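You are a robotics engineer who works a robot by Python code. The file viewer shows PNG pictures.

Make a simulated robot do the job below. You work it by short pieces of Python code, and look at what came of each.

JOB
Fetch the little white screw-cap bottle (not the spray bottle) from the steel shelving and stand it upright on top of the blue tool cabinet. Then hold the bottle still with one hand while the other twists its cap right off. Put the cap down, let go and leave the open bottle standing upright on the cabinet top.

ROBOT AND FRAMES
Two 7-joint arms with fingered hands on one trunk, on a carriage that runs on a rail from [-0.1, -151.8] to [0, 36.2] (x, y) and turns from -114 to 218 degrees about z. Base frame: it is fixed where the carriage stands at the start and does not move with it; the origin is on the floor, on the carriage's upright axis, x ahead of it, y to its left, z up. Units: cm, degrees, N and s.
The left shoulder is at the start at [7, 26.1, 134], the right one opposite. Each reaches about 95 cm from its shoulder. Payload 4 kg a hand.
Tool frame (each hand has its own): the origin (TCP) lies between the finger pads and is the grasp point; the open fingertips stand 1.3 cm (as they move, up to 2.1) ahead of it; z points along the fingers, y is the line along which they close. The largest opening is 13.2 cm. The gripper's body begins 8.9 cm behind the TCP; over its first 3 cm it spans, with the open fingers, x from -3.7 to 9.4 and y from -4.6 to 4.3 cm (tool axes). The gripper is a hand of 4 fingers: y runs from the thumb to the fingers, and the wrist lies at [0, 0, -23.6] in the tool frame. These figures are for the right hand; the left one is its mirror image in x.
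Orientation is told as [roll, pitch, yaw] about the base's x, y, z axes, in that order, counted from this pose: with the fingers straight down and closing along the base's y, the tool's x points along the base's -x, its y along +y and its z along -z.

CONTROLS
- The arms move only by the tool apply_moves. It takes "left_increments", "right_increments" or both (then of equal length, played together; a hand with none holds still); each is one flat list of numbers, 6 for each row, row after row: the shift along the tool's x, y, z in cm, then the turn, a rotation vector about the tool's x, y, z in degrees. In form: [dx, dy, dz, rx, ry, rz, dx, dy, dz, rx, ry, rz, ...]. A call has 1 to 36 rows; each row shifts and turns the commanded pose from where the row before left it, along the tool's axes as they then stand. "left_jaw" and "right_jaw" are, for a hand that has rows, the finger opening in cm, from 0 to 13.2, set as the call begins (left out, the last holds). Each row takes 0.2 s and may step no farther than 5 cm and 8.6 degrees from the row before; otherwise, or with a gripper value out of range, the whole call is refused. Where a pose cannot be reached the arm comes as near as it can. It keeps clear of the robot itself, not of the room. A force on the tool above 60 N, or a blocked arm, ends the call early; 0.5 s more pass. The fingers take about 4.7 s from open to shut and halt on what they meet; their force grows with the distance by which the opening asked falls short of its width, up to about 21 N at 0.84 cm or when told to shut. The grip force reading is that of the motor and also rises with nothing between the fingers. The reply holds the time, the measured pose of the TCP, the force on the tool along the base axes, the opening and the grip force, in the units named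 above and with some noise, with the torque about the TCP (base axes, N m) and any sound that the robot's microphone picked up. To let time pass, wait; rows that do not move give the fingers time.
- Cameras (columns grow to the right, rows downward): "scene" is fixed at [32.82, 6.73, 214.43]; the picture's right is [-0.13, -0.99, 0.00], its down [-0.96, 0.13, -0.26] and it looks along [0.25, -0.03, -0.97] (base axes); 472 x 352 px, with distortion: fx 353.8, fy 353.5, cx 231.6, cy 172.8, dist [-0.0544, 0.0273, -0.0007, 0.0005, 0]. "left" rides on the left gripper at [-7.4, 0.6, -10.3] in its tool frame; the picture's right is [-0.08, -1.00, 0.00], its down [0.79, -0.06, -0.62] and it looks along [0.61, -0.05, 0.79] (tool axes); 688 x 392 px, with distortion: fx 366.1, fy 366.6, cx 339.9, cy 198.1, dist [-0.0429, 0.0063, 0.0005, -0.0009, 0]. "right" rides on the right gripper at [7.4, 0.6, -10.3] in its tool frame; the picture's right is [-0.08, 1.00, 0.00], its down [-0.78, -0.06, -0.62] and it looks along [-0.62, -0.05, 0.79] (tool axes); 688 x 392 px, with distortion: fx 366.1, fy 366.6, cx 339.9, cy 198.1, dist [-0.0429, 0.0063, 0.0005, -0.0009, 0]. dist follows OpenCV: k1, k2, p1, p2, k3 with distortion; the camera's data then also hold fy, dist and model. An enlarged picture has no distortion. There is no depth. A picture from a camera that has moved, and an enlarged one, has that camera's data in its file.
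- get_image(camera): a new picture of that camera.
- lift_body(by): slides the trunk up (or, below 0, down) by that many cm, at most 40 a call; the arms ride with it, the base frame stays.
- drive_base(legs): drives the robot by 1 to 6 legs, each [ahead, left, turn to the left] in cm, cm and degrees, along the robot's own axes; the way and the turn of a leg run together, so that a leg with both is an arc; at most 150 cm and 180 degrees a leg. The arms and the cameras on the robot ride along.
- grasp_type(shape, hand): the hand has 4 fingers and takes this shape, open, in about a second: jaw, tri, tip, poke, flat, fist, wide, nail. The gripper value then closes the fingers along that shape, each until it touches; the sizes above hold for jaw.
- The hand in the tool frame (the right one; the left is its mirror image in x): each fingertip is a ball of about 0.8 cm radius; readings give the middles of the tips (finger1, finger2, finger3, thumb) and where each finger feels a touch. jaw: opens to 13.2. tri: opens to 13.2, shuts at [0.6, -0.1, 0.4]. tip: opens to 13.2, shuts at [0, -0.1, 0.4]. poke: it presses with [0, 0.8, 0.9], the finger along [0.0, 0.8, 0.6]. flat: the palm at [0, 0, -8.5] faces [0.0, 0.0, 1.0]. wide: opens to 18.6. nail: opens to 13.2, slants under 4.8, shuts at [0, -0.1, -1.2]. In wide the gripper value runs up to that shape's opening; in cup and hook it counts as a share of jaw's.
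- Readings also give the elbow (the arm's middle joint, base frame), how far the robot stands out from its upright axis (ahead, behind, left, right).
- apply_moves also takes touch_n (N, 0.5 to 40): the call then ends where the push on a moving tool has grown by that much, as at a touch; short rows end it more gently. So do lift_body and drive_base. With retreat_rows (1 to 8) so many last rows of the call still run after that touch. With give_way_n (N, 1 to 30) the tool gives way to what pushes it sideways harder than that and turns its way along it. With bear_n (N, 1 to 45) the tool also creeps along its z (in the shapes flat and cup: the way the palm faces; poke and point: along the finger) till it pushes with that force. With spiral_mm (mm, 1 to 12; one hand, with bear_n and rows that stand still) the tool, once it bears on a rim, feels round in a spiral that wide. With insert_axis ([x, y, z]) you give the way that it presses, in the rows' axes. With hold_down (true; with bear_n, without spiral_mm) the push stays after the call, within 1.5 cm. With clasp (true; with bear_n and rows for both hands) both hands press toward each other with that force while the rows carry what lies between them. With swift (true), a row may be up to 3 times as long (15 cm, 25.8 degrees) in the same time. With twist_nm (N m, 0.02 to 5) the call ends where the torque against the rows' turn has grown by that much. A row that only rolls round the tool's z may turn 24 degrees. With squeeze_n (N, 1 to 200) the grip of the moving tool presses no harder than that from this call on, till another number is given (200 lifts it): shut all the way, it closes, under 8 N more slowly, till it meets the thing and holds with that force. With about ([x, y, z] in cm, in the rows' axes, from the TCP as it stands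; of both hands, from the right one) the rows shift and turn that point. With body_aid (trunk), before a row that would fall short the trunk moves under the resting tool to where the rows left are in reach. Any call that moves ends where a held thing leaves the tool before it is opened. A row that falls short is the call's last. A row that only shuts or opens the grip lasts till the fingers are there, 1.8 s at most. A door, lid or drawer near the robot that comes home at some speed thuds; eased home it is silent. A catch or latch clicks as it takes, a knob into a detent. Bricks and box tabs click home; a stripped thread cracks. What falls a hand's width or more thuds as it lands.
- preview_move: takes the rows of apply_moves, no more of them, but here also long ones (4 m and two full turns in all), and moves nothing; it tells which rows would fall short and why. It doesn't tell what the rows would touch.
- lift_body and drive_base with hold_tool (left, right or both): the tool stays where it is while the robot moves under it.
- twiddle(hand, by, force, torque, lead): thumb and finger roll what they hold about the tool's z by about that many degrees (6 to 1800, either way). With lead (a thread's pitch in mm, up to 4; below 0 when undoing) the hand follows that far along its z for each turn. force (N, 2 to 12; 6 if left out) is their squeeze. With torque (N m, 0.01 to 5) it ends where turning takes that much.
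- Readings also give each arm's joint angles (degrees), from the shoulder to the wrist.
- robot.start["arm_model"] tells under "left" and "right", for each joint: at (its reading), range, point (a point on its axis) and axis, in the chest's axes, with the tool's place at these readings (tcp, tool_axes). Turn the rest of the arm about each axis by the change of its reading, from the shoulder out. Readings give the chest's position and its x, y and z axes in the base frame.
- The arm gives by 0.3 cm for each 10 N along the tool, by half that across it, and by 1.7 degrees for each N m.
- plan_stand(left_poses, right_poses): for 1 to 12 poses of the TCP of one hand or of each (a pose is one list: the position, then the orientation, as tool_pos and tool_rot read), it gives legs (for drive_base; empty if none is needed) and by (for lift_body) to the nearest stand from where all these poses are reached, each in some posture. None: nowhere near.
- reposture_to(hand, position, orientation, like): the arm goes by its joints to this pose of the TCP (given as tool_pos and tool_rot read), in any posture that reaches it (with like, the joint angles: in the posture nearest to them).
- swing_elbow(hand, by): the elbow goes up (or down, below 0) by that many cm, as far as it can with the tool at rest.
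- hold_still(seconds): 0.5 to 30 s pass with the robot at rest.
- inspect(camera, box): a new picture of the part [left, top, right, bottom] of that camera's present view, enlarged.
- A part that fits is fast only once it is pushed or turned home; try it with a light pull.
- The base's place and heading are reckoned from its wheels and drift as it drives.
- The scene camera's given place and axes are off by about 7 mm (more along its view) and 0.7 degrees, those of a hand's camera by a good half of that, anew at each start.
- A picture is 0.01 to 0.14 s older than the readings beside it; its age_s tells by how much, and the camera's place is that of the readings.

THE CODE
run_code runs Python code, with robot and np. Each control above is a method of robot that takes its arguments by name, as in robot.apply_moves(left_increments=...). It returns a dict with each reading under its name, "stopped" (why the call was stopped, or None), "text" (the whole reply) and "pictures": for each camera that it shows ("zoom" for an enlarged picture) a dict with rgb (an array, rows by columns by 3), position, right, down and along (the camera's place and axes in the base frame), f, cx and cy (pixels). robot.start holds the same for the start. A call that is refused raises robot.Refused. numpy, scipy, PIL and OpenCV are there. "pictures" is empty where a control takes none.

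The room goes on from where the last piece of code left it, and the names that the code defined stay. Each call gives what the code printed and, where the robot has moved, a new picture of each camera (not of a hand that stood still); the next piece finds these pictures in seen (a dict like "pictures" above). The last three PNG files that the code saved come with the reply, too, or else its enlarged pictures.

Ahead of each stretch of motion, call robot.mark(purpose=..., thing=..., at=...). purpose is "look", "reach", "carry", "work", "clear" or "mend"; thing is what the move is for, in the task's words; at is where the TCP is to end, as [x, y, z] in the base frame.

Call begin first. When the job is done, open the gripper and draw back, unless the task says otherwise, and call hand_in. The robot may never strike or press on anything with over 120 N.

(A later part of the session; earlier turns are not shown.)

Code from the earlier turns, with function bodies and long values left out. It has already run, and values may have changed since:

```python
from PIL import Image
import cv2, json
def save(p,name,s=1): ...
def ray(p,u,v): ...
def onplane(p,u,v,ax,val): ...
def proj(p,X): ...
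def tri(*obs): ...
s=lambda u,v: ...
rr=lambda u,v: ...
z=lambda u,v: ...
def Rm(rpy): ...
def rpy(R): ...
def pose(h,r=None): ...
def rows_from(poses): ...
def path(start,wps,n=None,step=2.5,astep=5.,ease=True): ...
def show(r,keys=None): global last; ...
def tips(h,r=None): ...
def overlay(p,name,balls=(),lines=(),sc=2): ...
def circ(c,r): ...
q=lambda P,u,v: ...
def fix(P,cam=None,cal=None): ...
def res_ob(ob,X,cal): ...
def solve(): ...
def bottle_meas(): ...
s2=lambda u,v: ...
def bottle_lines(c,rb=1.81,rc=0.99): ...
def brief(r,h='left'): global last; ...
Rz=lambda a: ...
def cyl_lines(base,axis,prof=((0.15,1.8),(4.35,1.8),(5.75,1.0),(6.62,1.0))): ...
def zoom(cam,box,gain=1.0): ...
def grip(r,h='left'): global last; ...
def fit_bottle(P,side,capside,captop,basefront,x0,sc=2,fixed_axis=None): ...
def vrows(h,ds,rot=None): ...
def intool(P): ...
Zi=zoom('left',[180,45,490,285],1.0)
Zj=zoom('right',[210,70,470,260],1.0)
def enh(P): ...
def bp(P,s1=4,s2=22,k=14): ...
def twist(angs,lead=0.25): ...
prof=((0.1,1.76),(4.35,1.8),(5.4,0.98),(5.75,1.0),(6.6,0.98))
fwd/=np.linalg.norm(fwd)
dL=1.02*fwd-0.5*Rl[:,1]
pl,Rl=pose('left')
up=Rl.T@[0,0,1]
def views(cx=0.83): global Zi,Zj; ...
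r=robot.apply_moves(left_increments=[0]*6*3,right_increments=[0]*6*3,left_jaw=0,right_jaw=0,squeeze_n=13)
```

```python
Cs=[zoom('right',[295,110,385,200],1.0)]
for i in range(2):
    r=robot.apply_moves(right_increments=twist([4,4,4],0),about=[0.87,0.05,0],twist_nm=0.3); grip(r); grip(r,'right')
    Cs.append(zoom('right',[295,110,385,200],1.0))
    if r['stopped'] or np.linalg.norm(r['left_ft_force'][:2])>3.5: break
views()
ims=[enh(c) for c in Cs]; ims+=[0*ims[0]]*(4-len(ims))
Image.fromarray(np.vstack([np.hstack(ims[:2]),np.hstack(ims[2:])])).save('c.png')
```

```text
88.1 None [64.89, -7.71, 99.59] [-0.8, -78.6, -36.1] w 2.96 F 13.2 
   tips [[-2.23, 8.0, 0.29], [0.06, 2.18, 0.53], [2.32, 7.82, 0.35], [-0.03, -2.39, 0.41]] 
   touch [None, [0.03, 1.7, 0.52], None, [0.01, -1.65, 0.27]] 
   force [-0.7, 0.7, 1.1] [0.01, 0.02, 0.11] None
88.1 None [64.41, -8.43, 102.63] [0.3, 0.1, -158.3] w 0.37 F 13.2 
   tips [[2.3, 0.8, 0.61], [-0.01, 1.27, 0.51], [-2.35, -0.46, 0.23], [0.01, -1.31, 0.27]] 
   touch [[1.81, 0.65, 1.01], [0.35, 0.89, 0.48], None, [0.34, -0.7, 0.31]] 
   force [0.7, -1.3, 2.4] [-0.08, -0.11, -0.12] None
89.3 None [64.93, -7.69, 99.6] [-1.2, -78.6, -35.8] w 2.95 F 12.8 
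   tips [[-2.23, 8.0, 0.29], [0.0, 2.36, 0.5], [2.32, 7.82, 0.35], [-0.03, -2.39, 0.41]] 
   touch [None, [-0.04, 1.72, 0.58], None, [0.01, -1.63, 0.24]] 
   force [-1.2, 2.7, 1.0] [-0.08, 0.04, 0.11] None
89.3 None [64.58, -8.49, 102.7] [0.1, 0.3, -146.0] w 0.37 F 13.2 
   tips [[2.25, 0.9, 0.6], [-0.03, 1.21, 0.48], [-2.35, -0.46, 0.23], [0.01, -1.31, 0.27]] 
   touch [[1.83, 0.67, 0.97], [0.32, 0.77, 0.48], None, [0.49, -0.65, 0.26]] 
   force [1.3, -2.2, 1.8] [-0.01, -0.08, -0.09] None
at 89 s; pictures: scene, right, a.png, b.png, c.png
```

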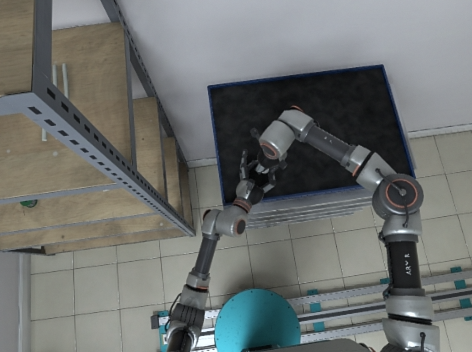

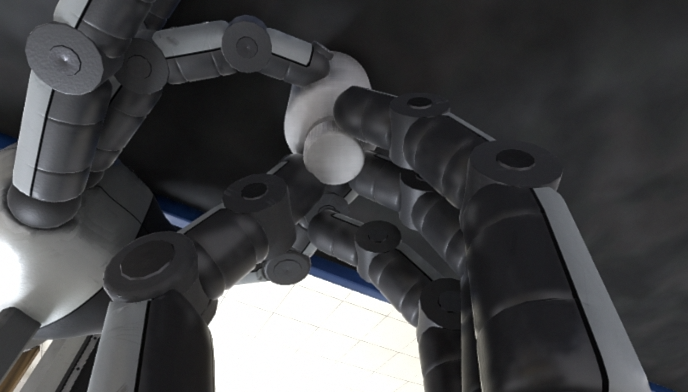

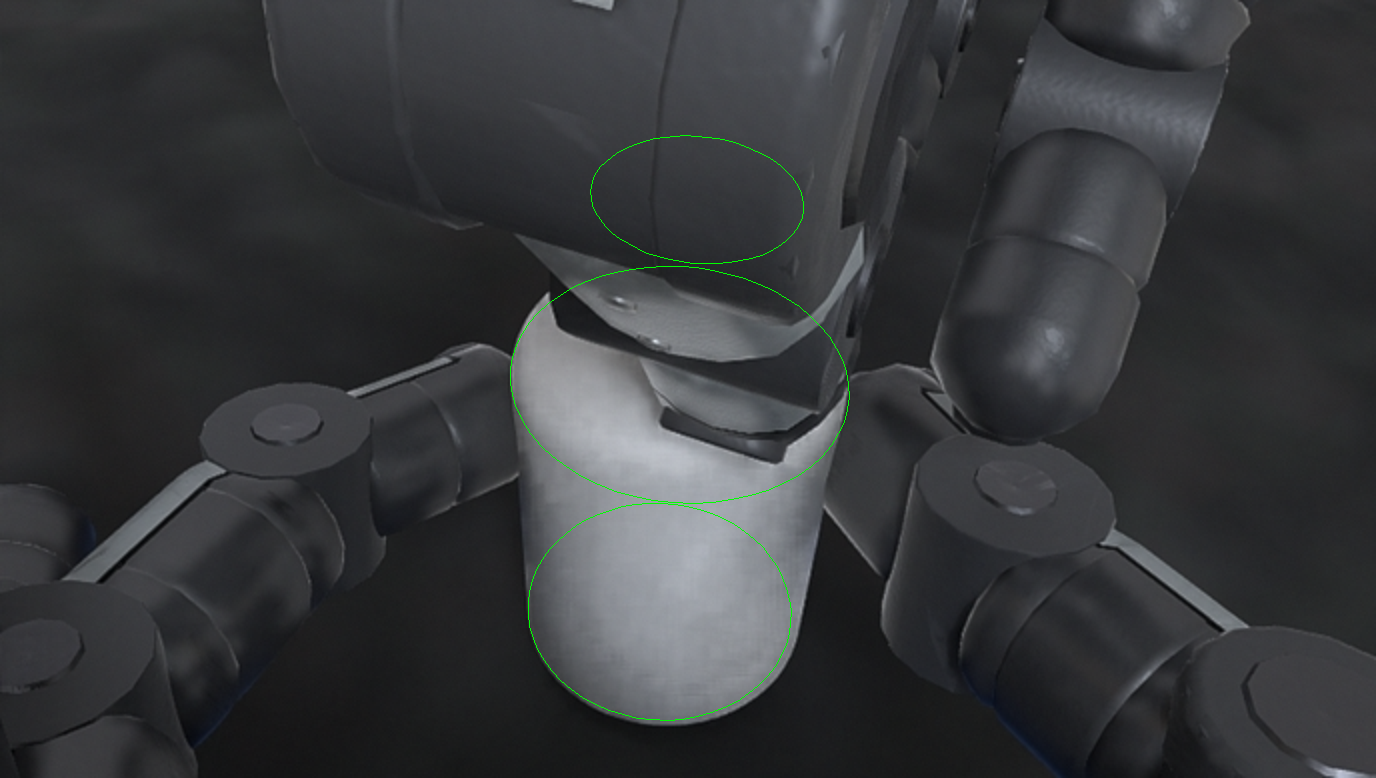

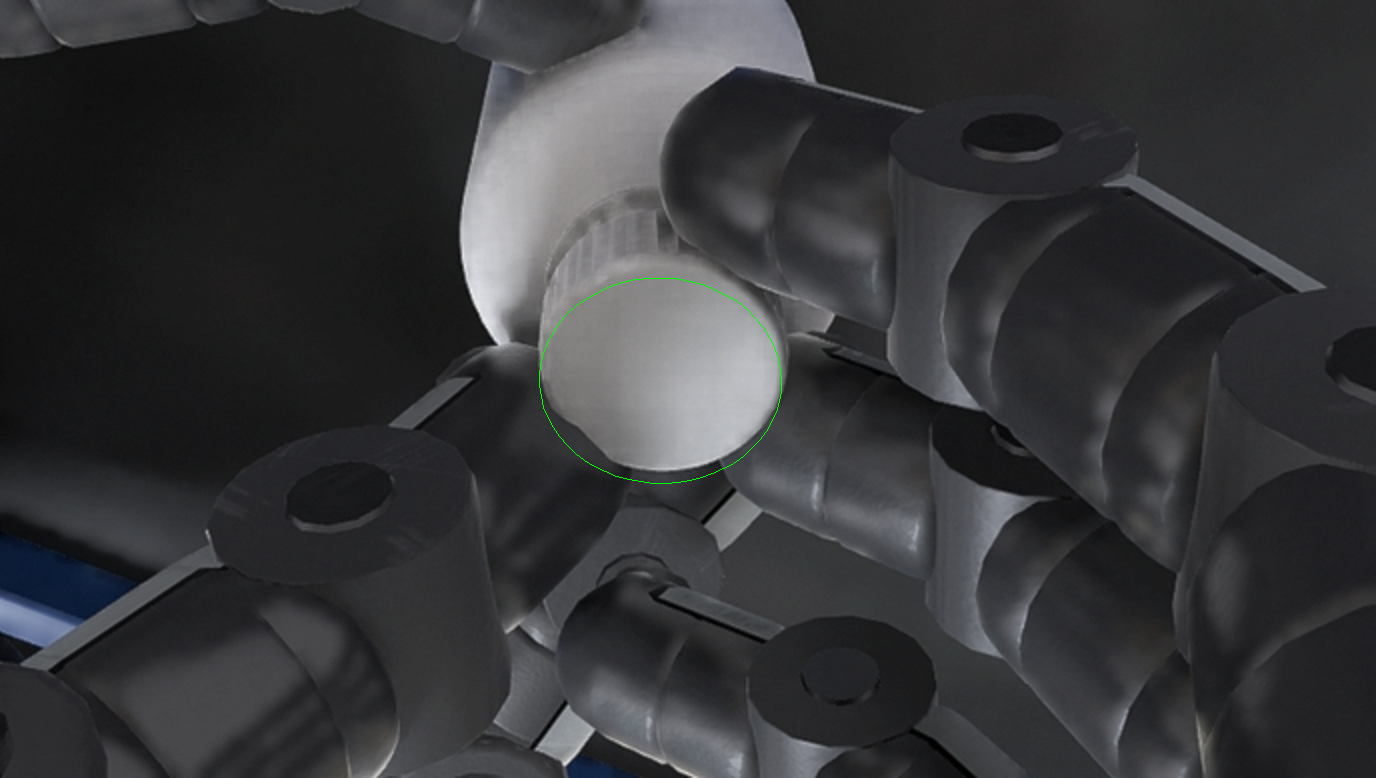

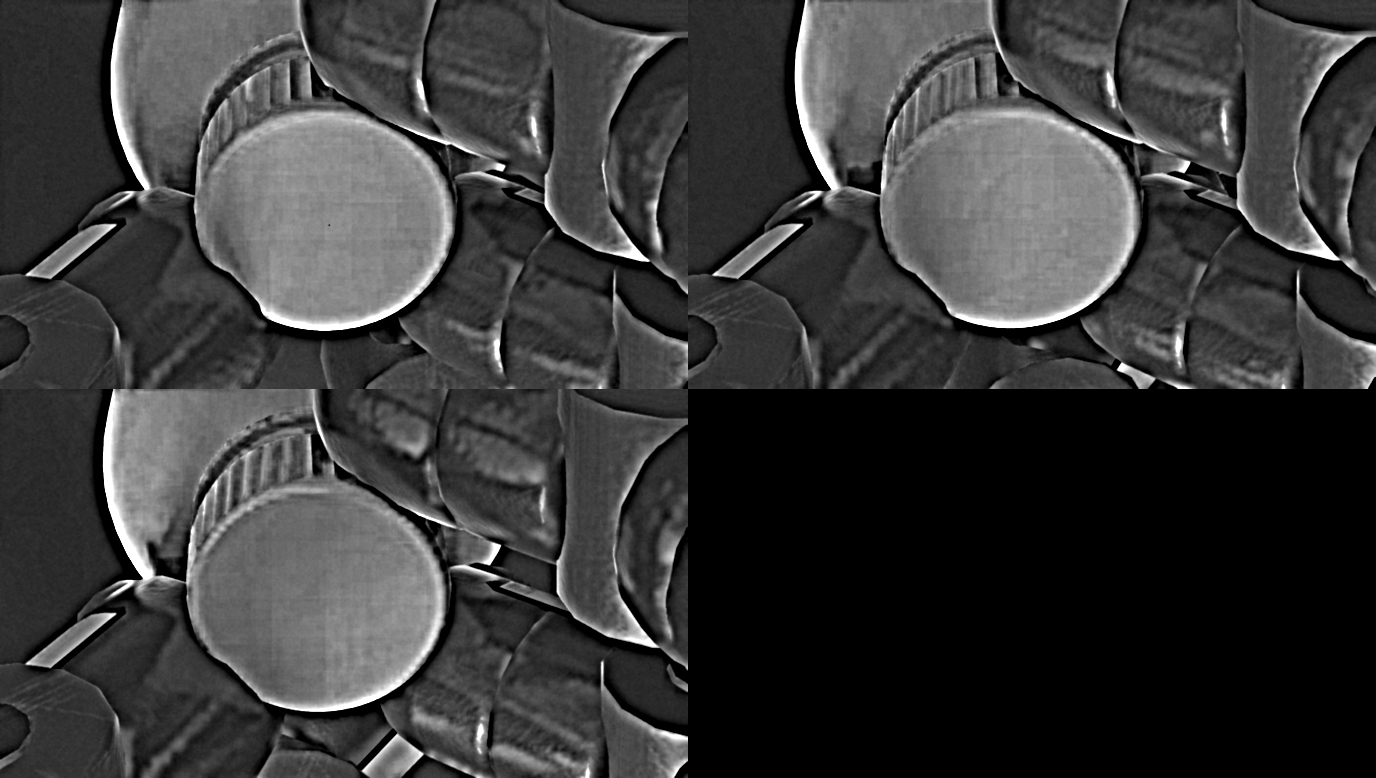

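```python
def capstrip(P,guess=(0.9,0.0),ztop=0.0):
    # find cap centre from its far/near top outline, then unwrap the ribbed side
    F=fix(intool(P)); g=cv2.GaussianBlur(cv2.cvtColor(P['rgb'],cv2.COLOR_RGB2GRAY).astype(np.float32),(0,0),0.8)
    from scipy.ndimage import map_coordinates as mc
    ang=np.radians(np.r_[np.arange(70,200,3),np.arange(265,300,3),np.arange(25,55,3)])
    def samp(c,rad,zz,an):
        uv=proj(F,np.stack([c[0]+rad*np.cos(an),c[1]+rad*np.sin(an),zz+0*an],1)); return mc(g,[uv[:,1],uv[:,0]],order=1)
    best=max(((np.mean(samp((x,y),0.965,ztop,ang)-samp((x,y),1.015,ztop,ang)),x,y) for x in guess[0]+np.arange(-.3,.3,.015) for y in guess[1]+np.arange(-.25,.25,.015)))
    c=best[1:]; an=np.radians(np.arange(-80,40,0.125))
    S=np.array([samp(c,0.99,ztop+zz,an) for zz in np.linspace(0.9,0.05,90)])
    S=np.clip(128+9*(S-cv2.GaussianBlur(S,(0,0),sigmaX=40,sigmaY=0.1)),0,255).astype('uint8')
    return c,S
r=robot.apply_moves(right_increments=[0.06,0,0,0,0,-2.5]*2,about=[0.95,0.03,0],twist_nm=0.3); grip(r); grip(r,'right')
Cs.append(zoom('right',[295,110,385,200],1.0))
ss=[capstrip(c) for c in Cs]; print([np.round(c,2) for c,_ in ss])
Image.fromarray(np.vstack([s_ for _,s_ in ss])).resize((1344,720)).save('c.png')
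views()
```

```text
90.0 None [64.9, -7.76, 99.63] [-1.3, -78.6, -35.7] w 2.94 F 13.4 
   tips [[-2.23, 8.0, 0.29], [0.0, 2.36, 0.5], [2.32, 7.82, 0.35], [-0.03, -2.39, 0.41]] 
   touch [None, [0.0, 1.72, 0.43], None, [-0.07, -1.64, 0.24]] 
   force [0.2, 3.4, 0.7] [-0.03, 0.02, 0.14] None
90.0 None [64.68, -8.7, 102.68] [0.2, 0.4, -141.2] w 0.38 F 12.6 
   tips [[2.25, 0.9, 0.6], [-0.03, 1.21, 0.48], [-2.35, -0.46, 0.23], [0.01, -1.31, 0.27]] 
   touch [[1.82, 0.63, 0.9], [0.4, 0.71, 0.52], None, [0.4, -0.71, 0.27]] 
   force [-2.0, -2.5, 2.2] [-0.02, -0.05, -0.08] None
[array([0.89, 0.05]), array([0.92, 0.04]), array([0.98, 0.01]), array([0.95, 0.02])]
at 90 s; pictures: scene, right, c.png, a.png, b.png
```

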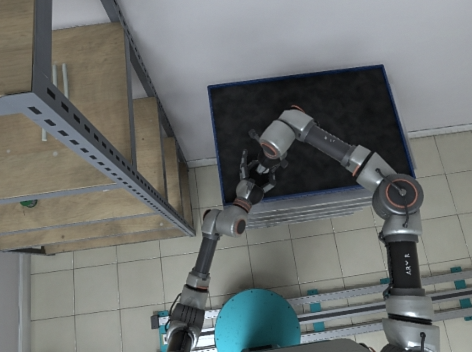

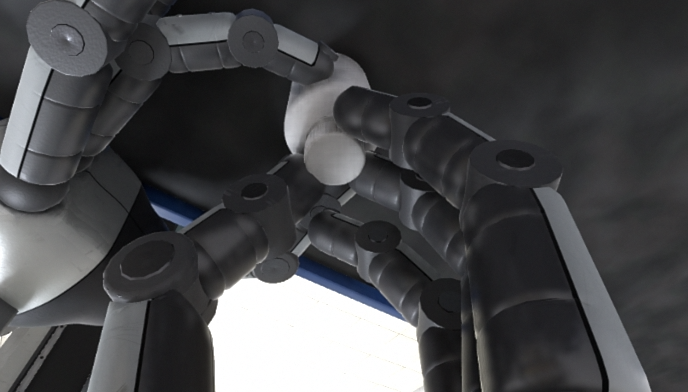

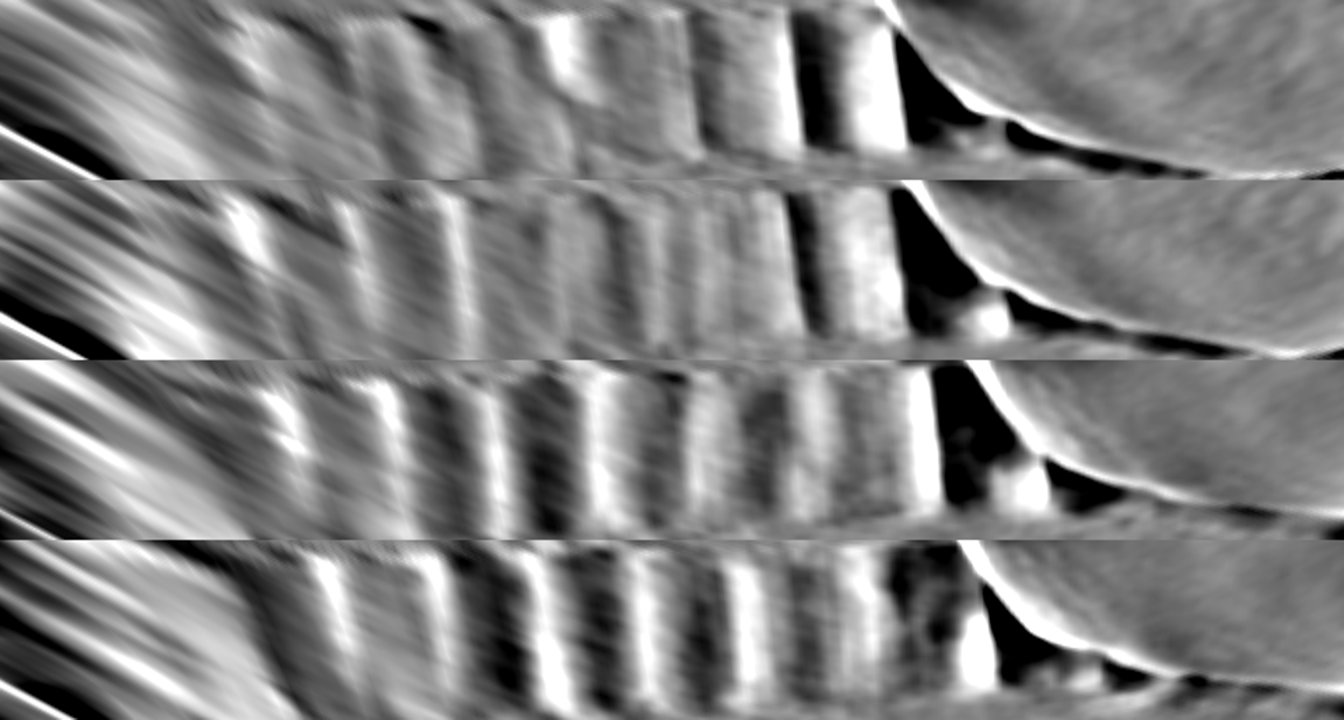

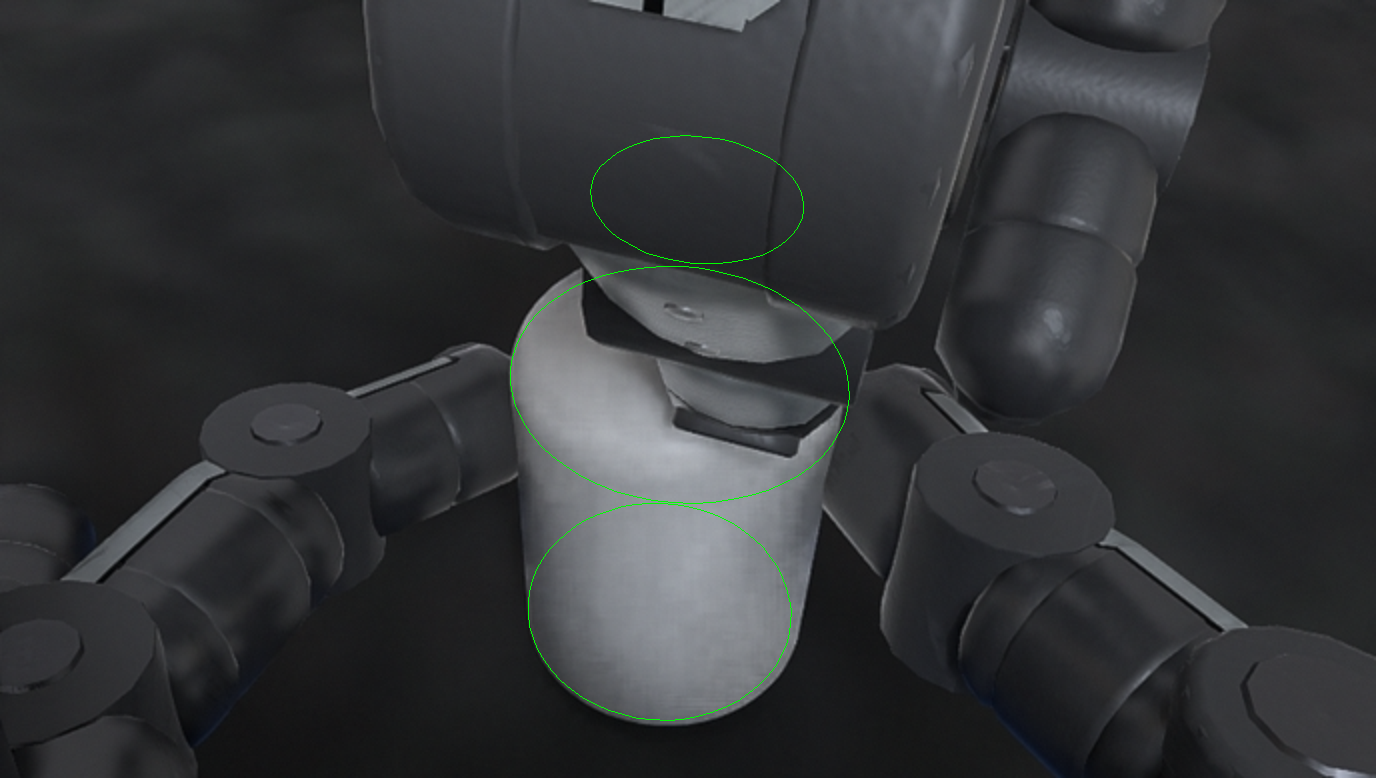

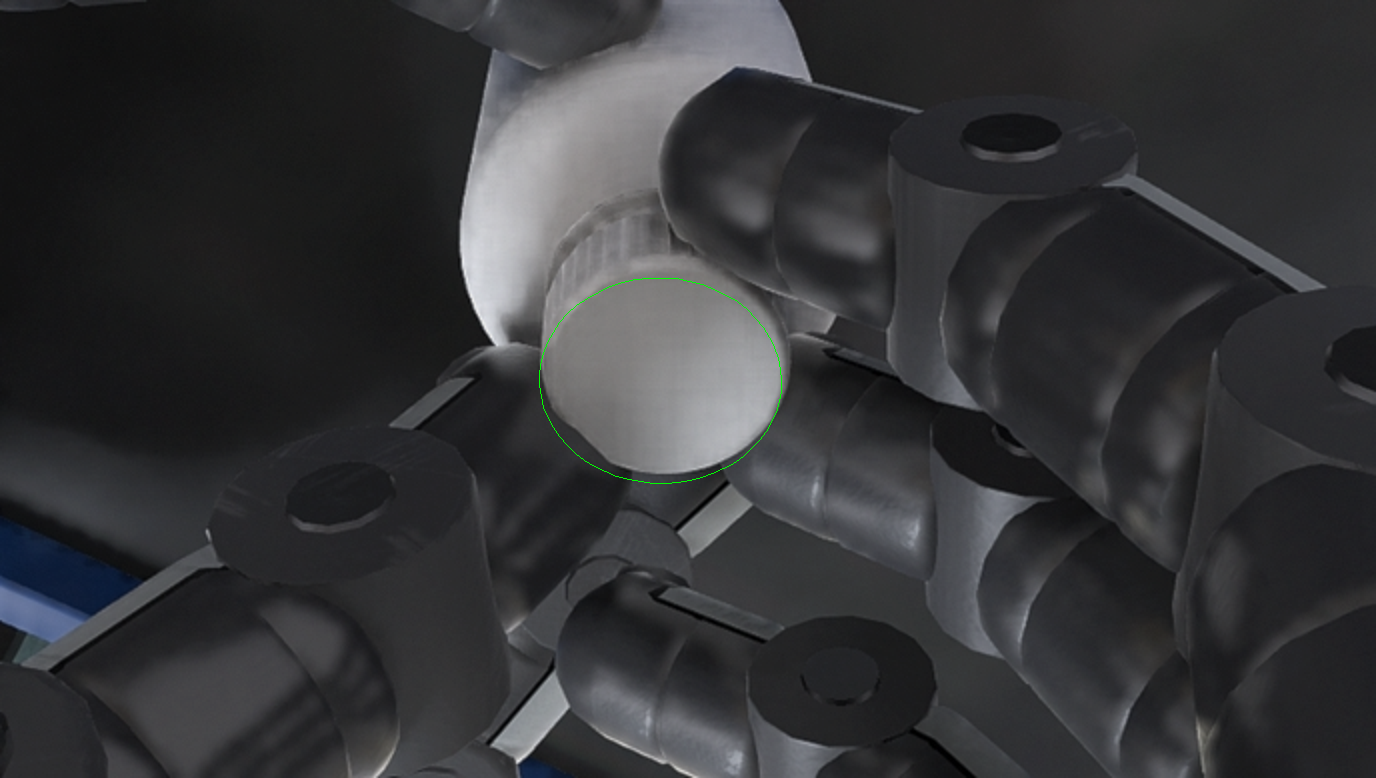

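```python
r=robot.apply_moves(right_increments=vrows('right',[[-0.03,-0.08,0],0,0]),right_jaw=0,squeeze_n=200); grip(r); grip(r,'right')
Cs=[zoom('right',[295,110,385,200],1.0)]
if r['stopped'] is None and r['right_touch'][0] is not None and r['right_touch'][1] is not None:
  for an in ([3,3],[2.5,2.5]):
    r=robot.apply_moves(right_increments=twist(an,0),about=[0.97,0.03,0],twist_nm=0.3); grip(r); grip(r,'right')
    Cs.append(zoom('right',[295,110,385,200],1.0))
    if r['stopped'] or np.linalg.norm(r['left_ft_force'][:2])>5: break
def strips():
    ss=[capstrip(c) for c in Cs]; print([np.round(c,2) for c,_ in ss])
    Image.fromarray(np.vstack([s_ for _,s_ in ss])).resize((1344,180*len(ss))).save('c.png')
strips();views()
```

```text
90.7 None [64.91, -7.79, 99.65] [-1.4, -78.6, -35.6] w 2.94 F 12.8 
   tips [[-2.23, 8.0, 0.29], [0.0, 2.36, 0.5], [2.32, 7.82, 0.35], [-0.03, -2.39, 0.41]] 
   touch [None, [-0.05, 1.8, 0.53], None, [0.0, -1.7, 0.33]] 
   force [0.89, 2.37, 1.63] [-0.05, 0.05, 0.12] None
90.7 None [64.68, -8.74, 102.71] [0.3, 0.2, -141.2] w 0.27 F 21.3 
   tips [[2.25, 0.9, 0.6], [-0.03, 1.21, 0.48], [-2.36, -0.81, 0.0], [0.01, -1.05, 0.16]] 
   touch [[1.83, 0.72, 1.01], [0.4, 0.82, 0.57], None, [0.36, -0.59, 0.2]] 
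   force [0.19, -2.34, 0.97] [-0.08, -0.09, -0.08] None
91.4 None [64.92, -7.79, 99.65] [-1.4, -78.7, -35.5] w 2.93 F 13.2 
   tips [[-2.23, 8.0, 0.29], [0.0, 2.36, 0.5], [2.32, 7.82, 0.35], [-0.03, -2.39, 0.41]] 
   touch [None, [-0.01, 1.76, 0.46], None, [-0.08, -1.71, 0.21]] 
   force [1.6, 1.8, 1.8] [-0.09, 0.06, 0.19] None
91.4 None [64.75, -8.75, 102.64] [0.2, 0.2, -135.4] w 0.29 F 21.0 
   tips [[2.25, 0.9, 0.6], [-0.01, 1.06, 0.48], [-2.36, -0.81, 0.0], [0.01, -1.05, 0.16]] 
   touch [[1.79, 0.77, 0.85], [0.34, 0.72, 0.57], None, [0.42, -0.63, 0.3]] 
   force [-0.4, -2.4, -0.6] [-0.01, -0.08, -0.14] None
92.1 None [64.92, -7.74, 99.65] [-1.8, -78.6, -35.1] w 2.94 F 13.1 
   tips [[-2.23, 8.0, 0.29], [0.0, 2.36, 0.5], [2.32, 7.82, 0.35], [-0.03, -2.39, 0.41]] 
   touch [None, [-0.01, 1.83, 0.53], None, [0.01, -1.66, 0.45]] 
   force [1.7, 4.1, 2.1] [-0.14, 0.09, 0.14] None
92.1 None [64.92, -8.8, 102.84] [0.1, -0.2, -130.3] w 0.24 F 21.4 
   tips [[2.27, 1.06, 0.56], [-0.05, 0.98, 0.47], [-2.38, -0.91, 0.05], [0.01, -1.05, 0.16]] 
   touch [[1.98, 0.7, 0.78], [0.46, 0.7, 0.57], None, [0.57, -0.7, 0.29]] 
   force [-1.7, -4.5, 1.6] [-0.02, -0.16, -0.09] None
[array([0.99, 0.1 ]), array([1.04, 0.08]), array([1.13, 0.02])]
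at 92 s; pictures: scene, right, c.png, a.png, b.png
```

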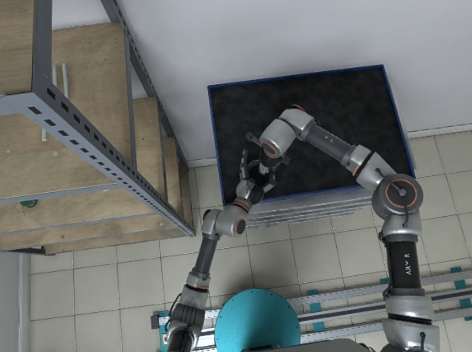

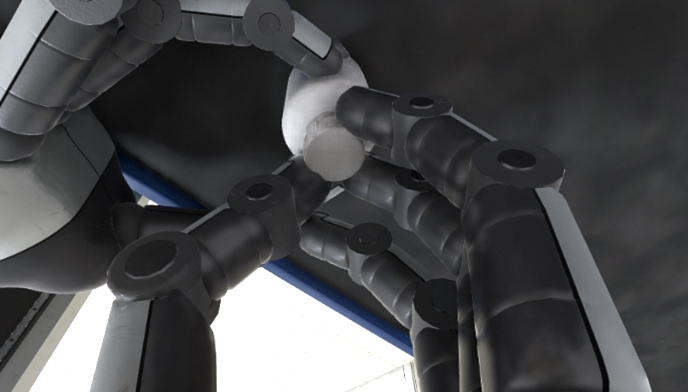

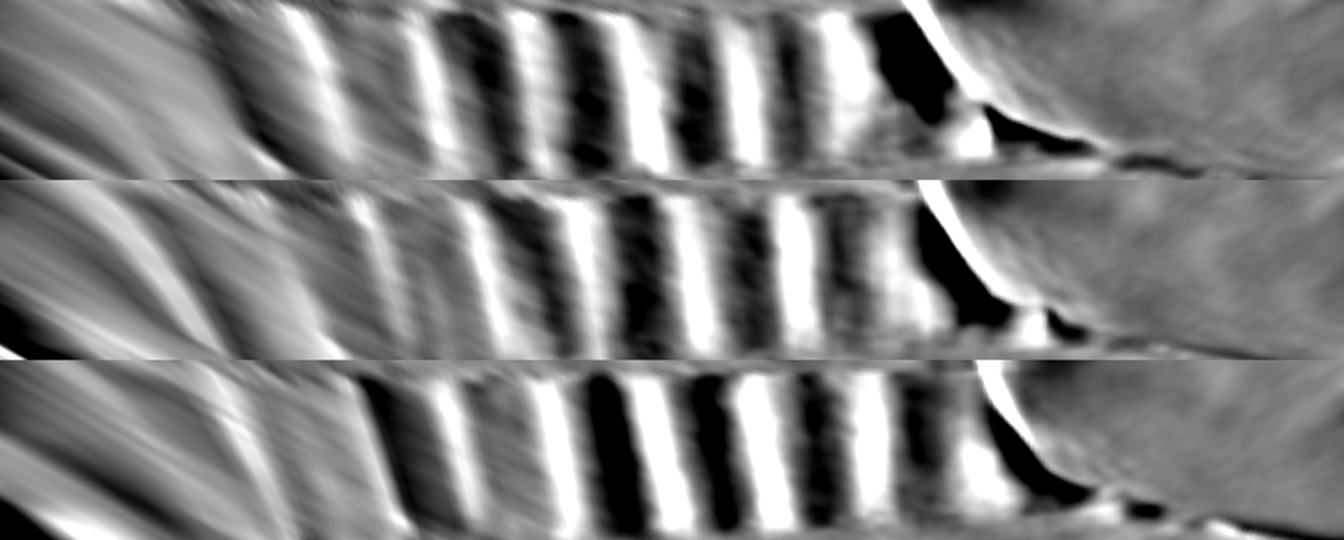

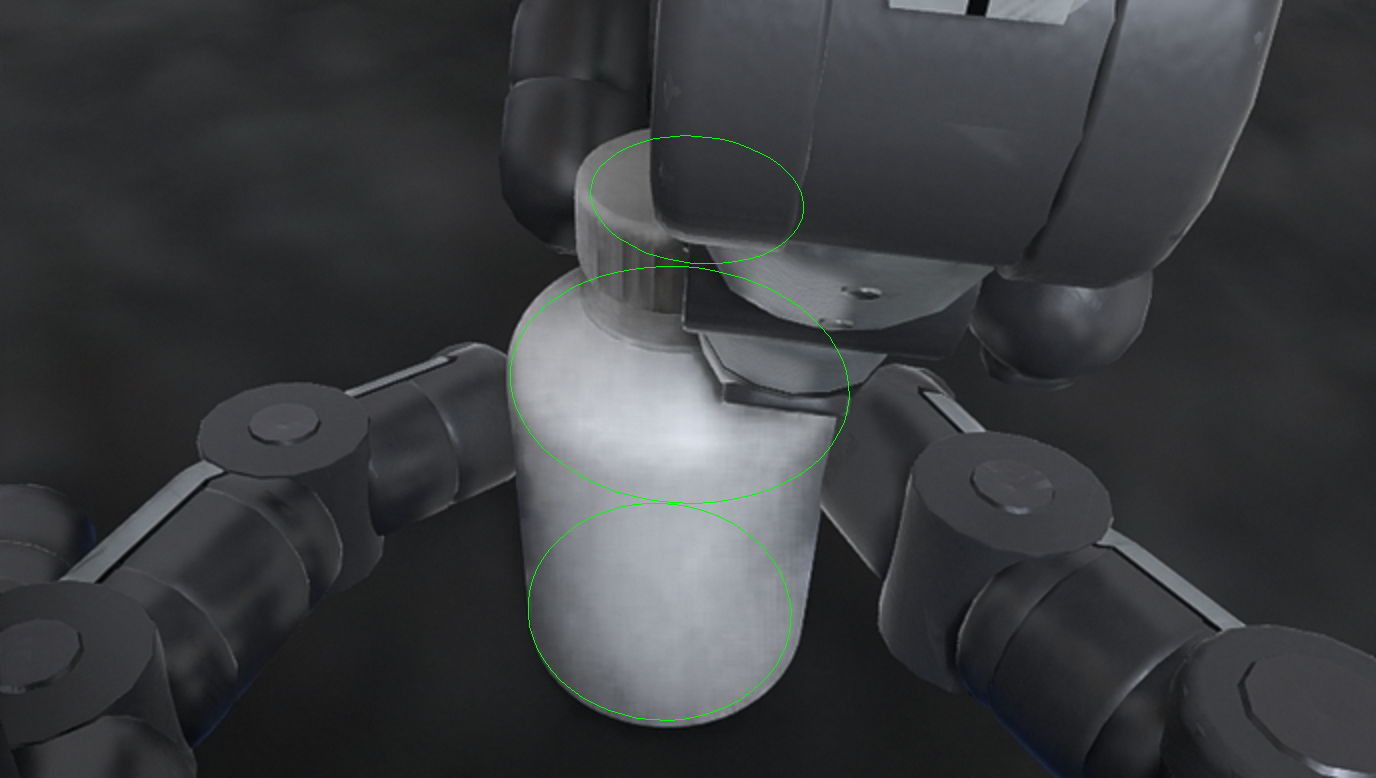

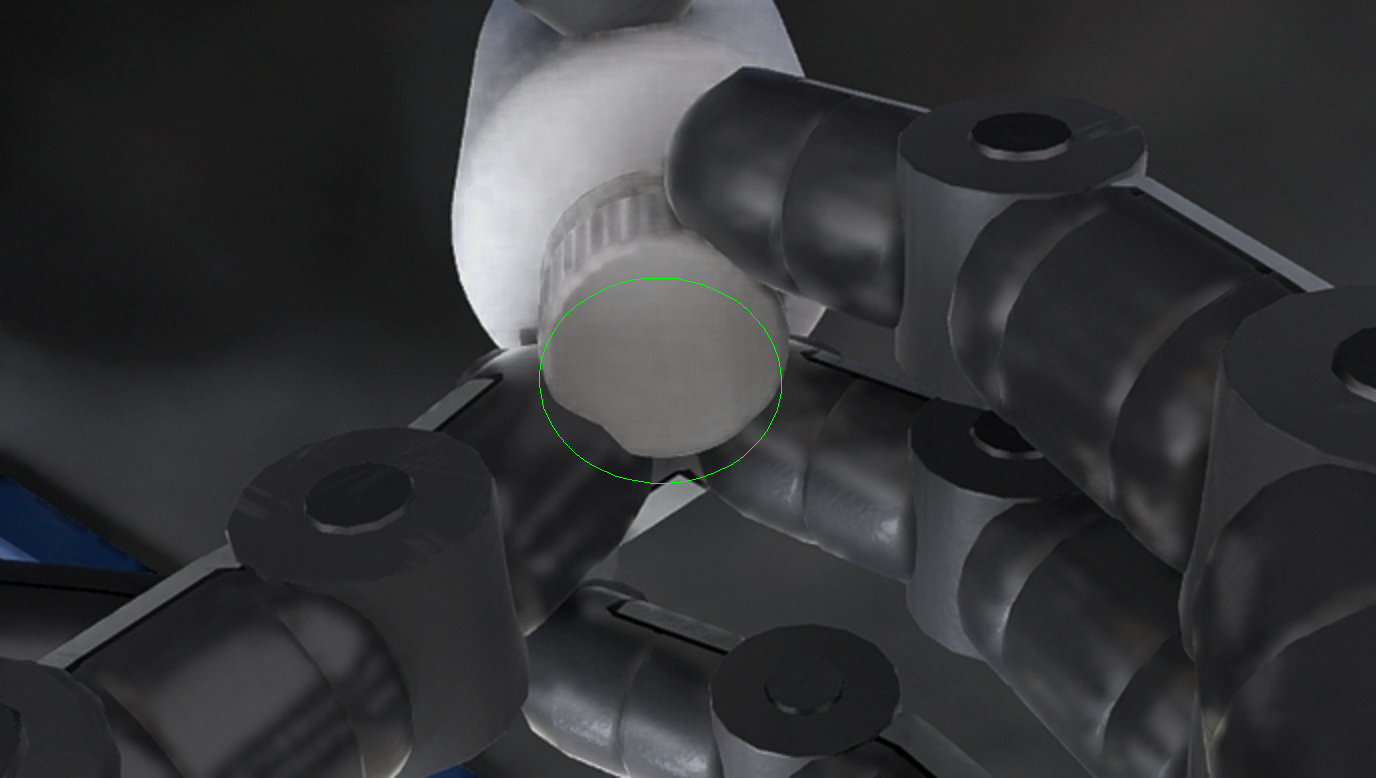

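```python
robot.mark(purpose='mend',thing='bottle cap (grip slipped)',at=[65.3,-8.1,105.8])
r=robot.apply_moves(left_increments=[0]*6*2,right_increments=[0.06,0.02,0,0,0,1.0]*2,left_jaw=0,right_jaw=0,squeeze_n=7); grip(r); grip(r,'right')
r=robot.apply_moves(right_increments=[0]*6,right_jaw=3.4); grip(r); grip(r,'right')
views(0.95)
```

```text
93.0 None [64.88, -7.76, 99.63] [-1.5, -78.5, -35.6] w 3.02 F 7.3 
   tips [[-2.29, 7.84, 0.31], [0.01, 2.43, 0.5], [2.31, 7.7, 0.47], [-0.05, -2.31, 0.26]] 
   touch [None, [-0.01, 1.86, 0.54], None, [0.03, -1.6, 0.29]] 
   force [1.9, 3.2, 0.7] [-0.07, 0.06, 0.1] None
93.0 None [64.89, -8.76, 102.69] [0.3, 0.0, -131.8] w 0.18 F 7.8 
   tips [[2.27, 1.06, 0.56], [-0.05, 0.98, 0.47], [-2.33, -0.45, 0.2], [-0.05, -1.31, 0.3]] 
   touch [[1.85, 0.59, 0.58], [0.37, 0.73, 0.6], None, [0.5, -0.7, 0.49]] 
   force [-1.4, -2.6, 1.5] [0.0, -0.03, -0.08] None
94.4 None [65.09, -7.8, 99.64] [-0.7, -78.5, -36.3] w 3.02 F 7.5 
   tips [[-2.29, 7.84, 0.31], [0.01, 2.43, 0.5], [2.31, 7.7, 0.47], [-0.01, -2.42, 0.24]] 
   touch [None, [-0.02, 1.77, 0.61], None, [0.03, -1.62, 0.37]] 
   force [0.91, 1.3, 0.39] [0.03, 0.02, 0.01] None
94.4 None [64.81, -8.76, 102.55] [0.3, 0.0, -131.7] w 3.42 F 0.1 
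   tips [[2.24, 2.56, 0.48], [0.03, 2.6, 0.48], [-2.34, 2.52, 0.48], [0.01, -2.82, 0.43]] 
   touch None 
   force [-1.15, -1.13, 0.54] [0.01, -0.03, 0.03] None
at 94 s; pictures: scene, right, a.png, b.png
```

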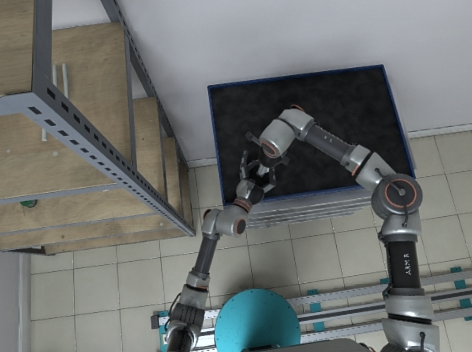

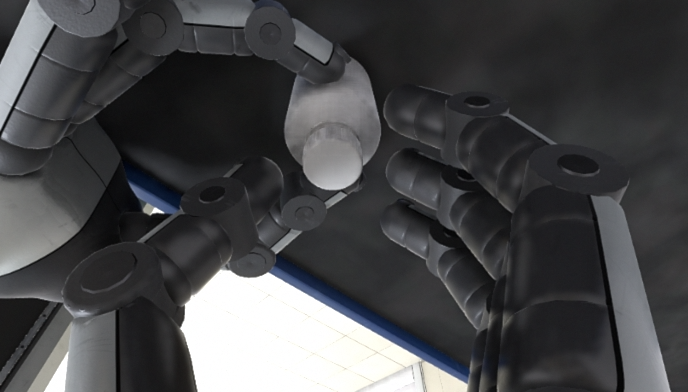

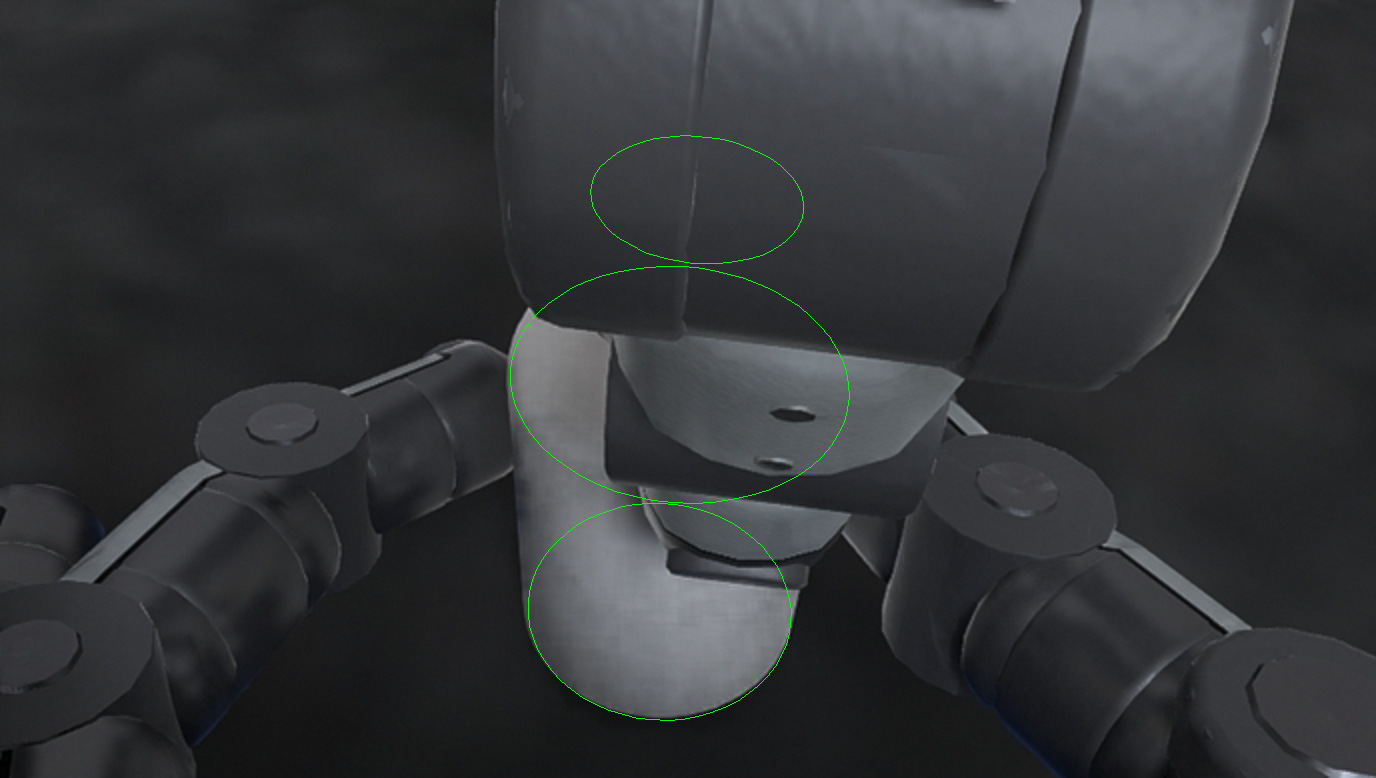

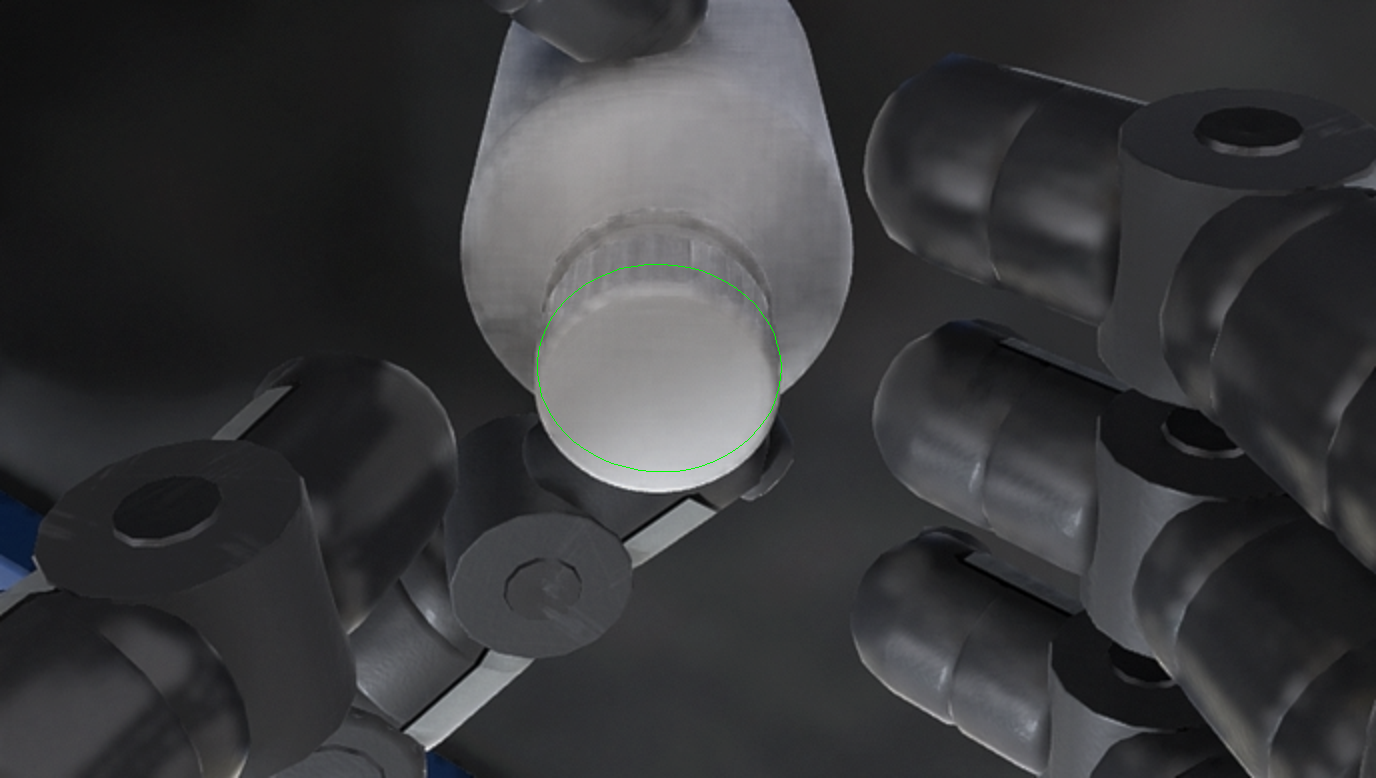

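```python
p,R=pose('right'); c=p+R@[0.78,0,0]
ps=path((p,R),[(c+[0,0,3.2],[0,0,145])],n=11,ease=False)
r=robot.apply_moves(right_increments=rows_from(ps)); grip(r,'right')
r=robot.grasp_type(shape='tip',hand='right'); grip(r); grip(r,'right')
views(0)
```

```text
97.1 None [65.44, -8.05, 105.94] [-0.1, -0.2, 144.5] w 3.42 F 0.1 
   tips [[2.24, 2.56, 0.48], [0.0, 2.5, 0.55], [-2.34, 2.52, 0.48], [0.02, -2.65, 0.4]] 
   touch None 
   force [1.2, 0.0, -0.1] [-0.01, 0.0, 0.04] None
98.0 None [65.1, -7.79, 99.65] [-0.7, -78.5, -36.3] w 3.02 F 7.5 
   tips [[-2.29, 7.84, 0.31], [0.01, 2.43, 0.5], [2.31, 7.7, 0.47], [-0.01, -2.42, 0.24]] 
   touch [None, [0.01, 1.8, 0.4], None, [0.0, -1.68, 0.42]] 
   force [1.3, -0.4, 0.1] [0.02, -0.02, -0.01] None
98.0 None [65.42, -8.06, 105.91] [-0.1, -0.2, 144.7] w 13.21 F 0.1 
   tips [[2.31, 9.85, -0.94], [0.06, 7.29, 0.62], [-2.34, 9.55, -0.7], [0.04, -7.31, 0.45]] 
   touch None 
   force [-0.4, 0.0, 0.3] [-0.02, -0.03, 0.01] None
at 98 s; pictures: scene, right, a.png, b.png
```

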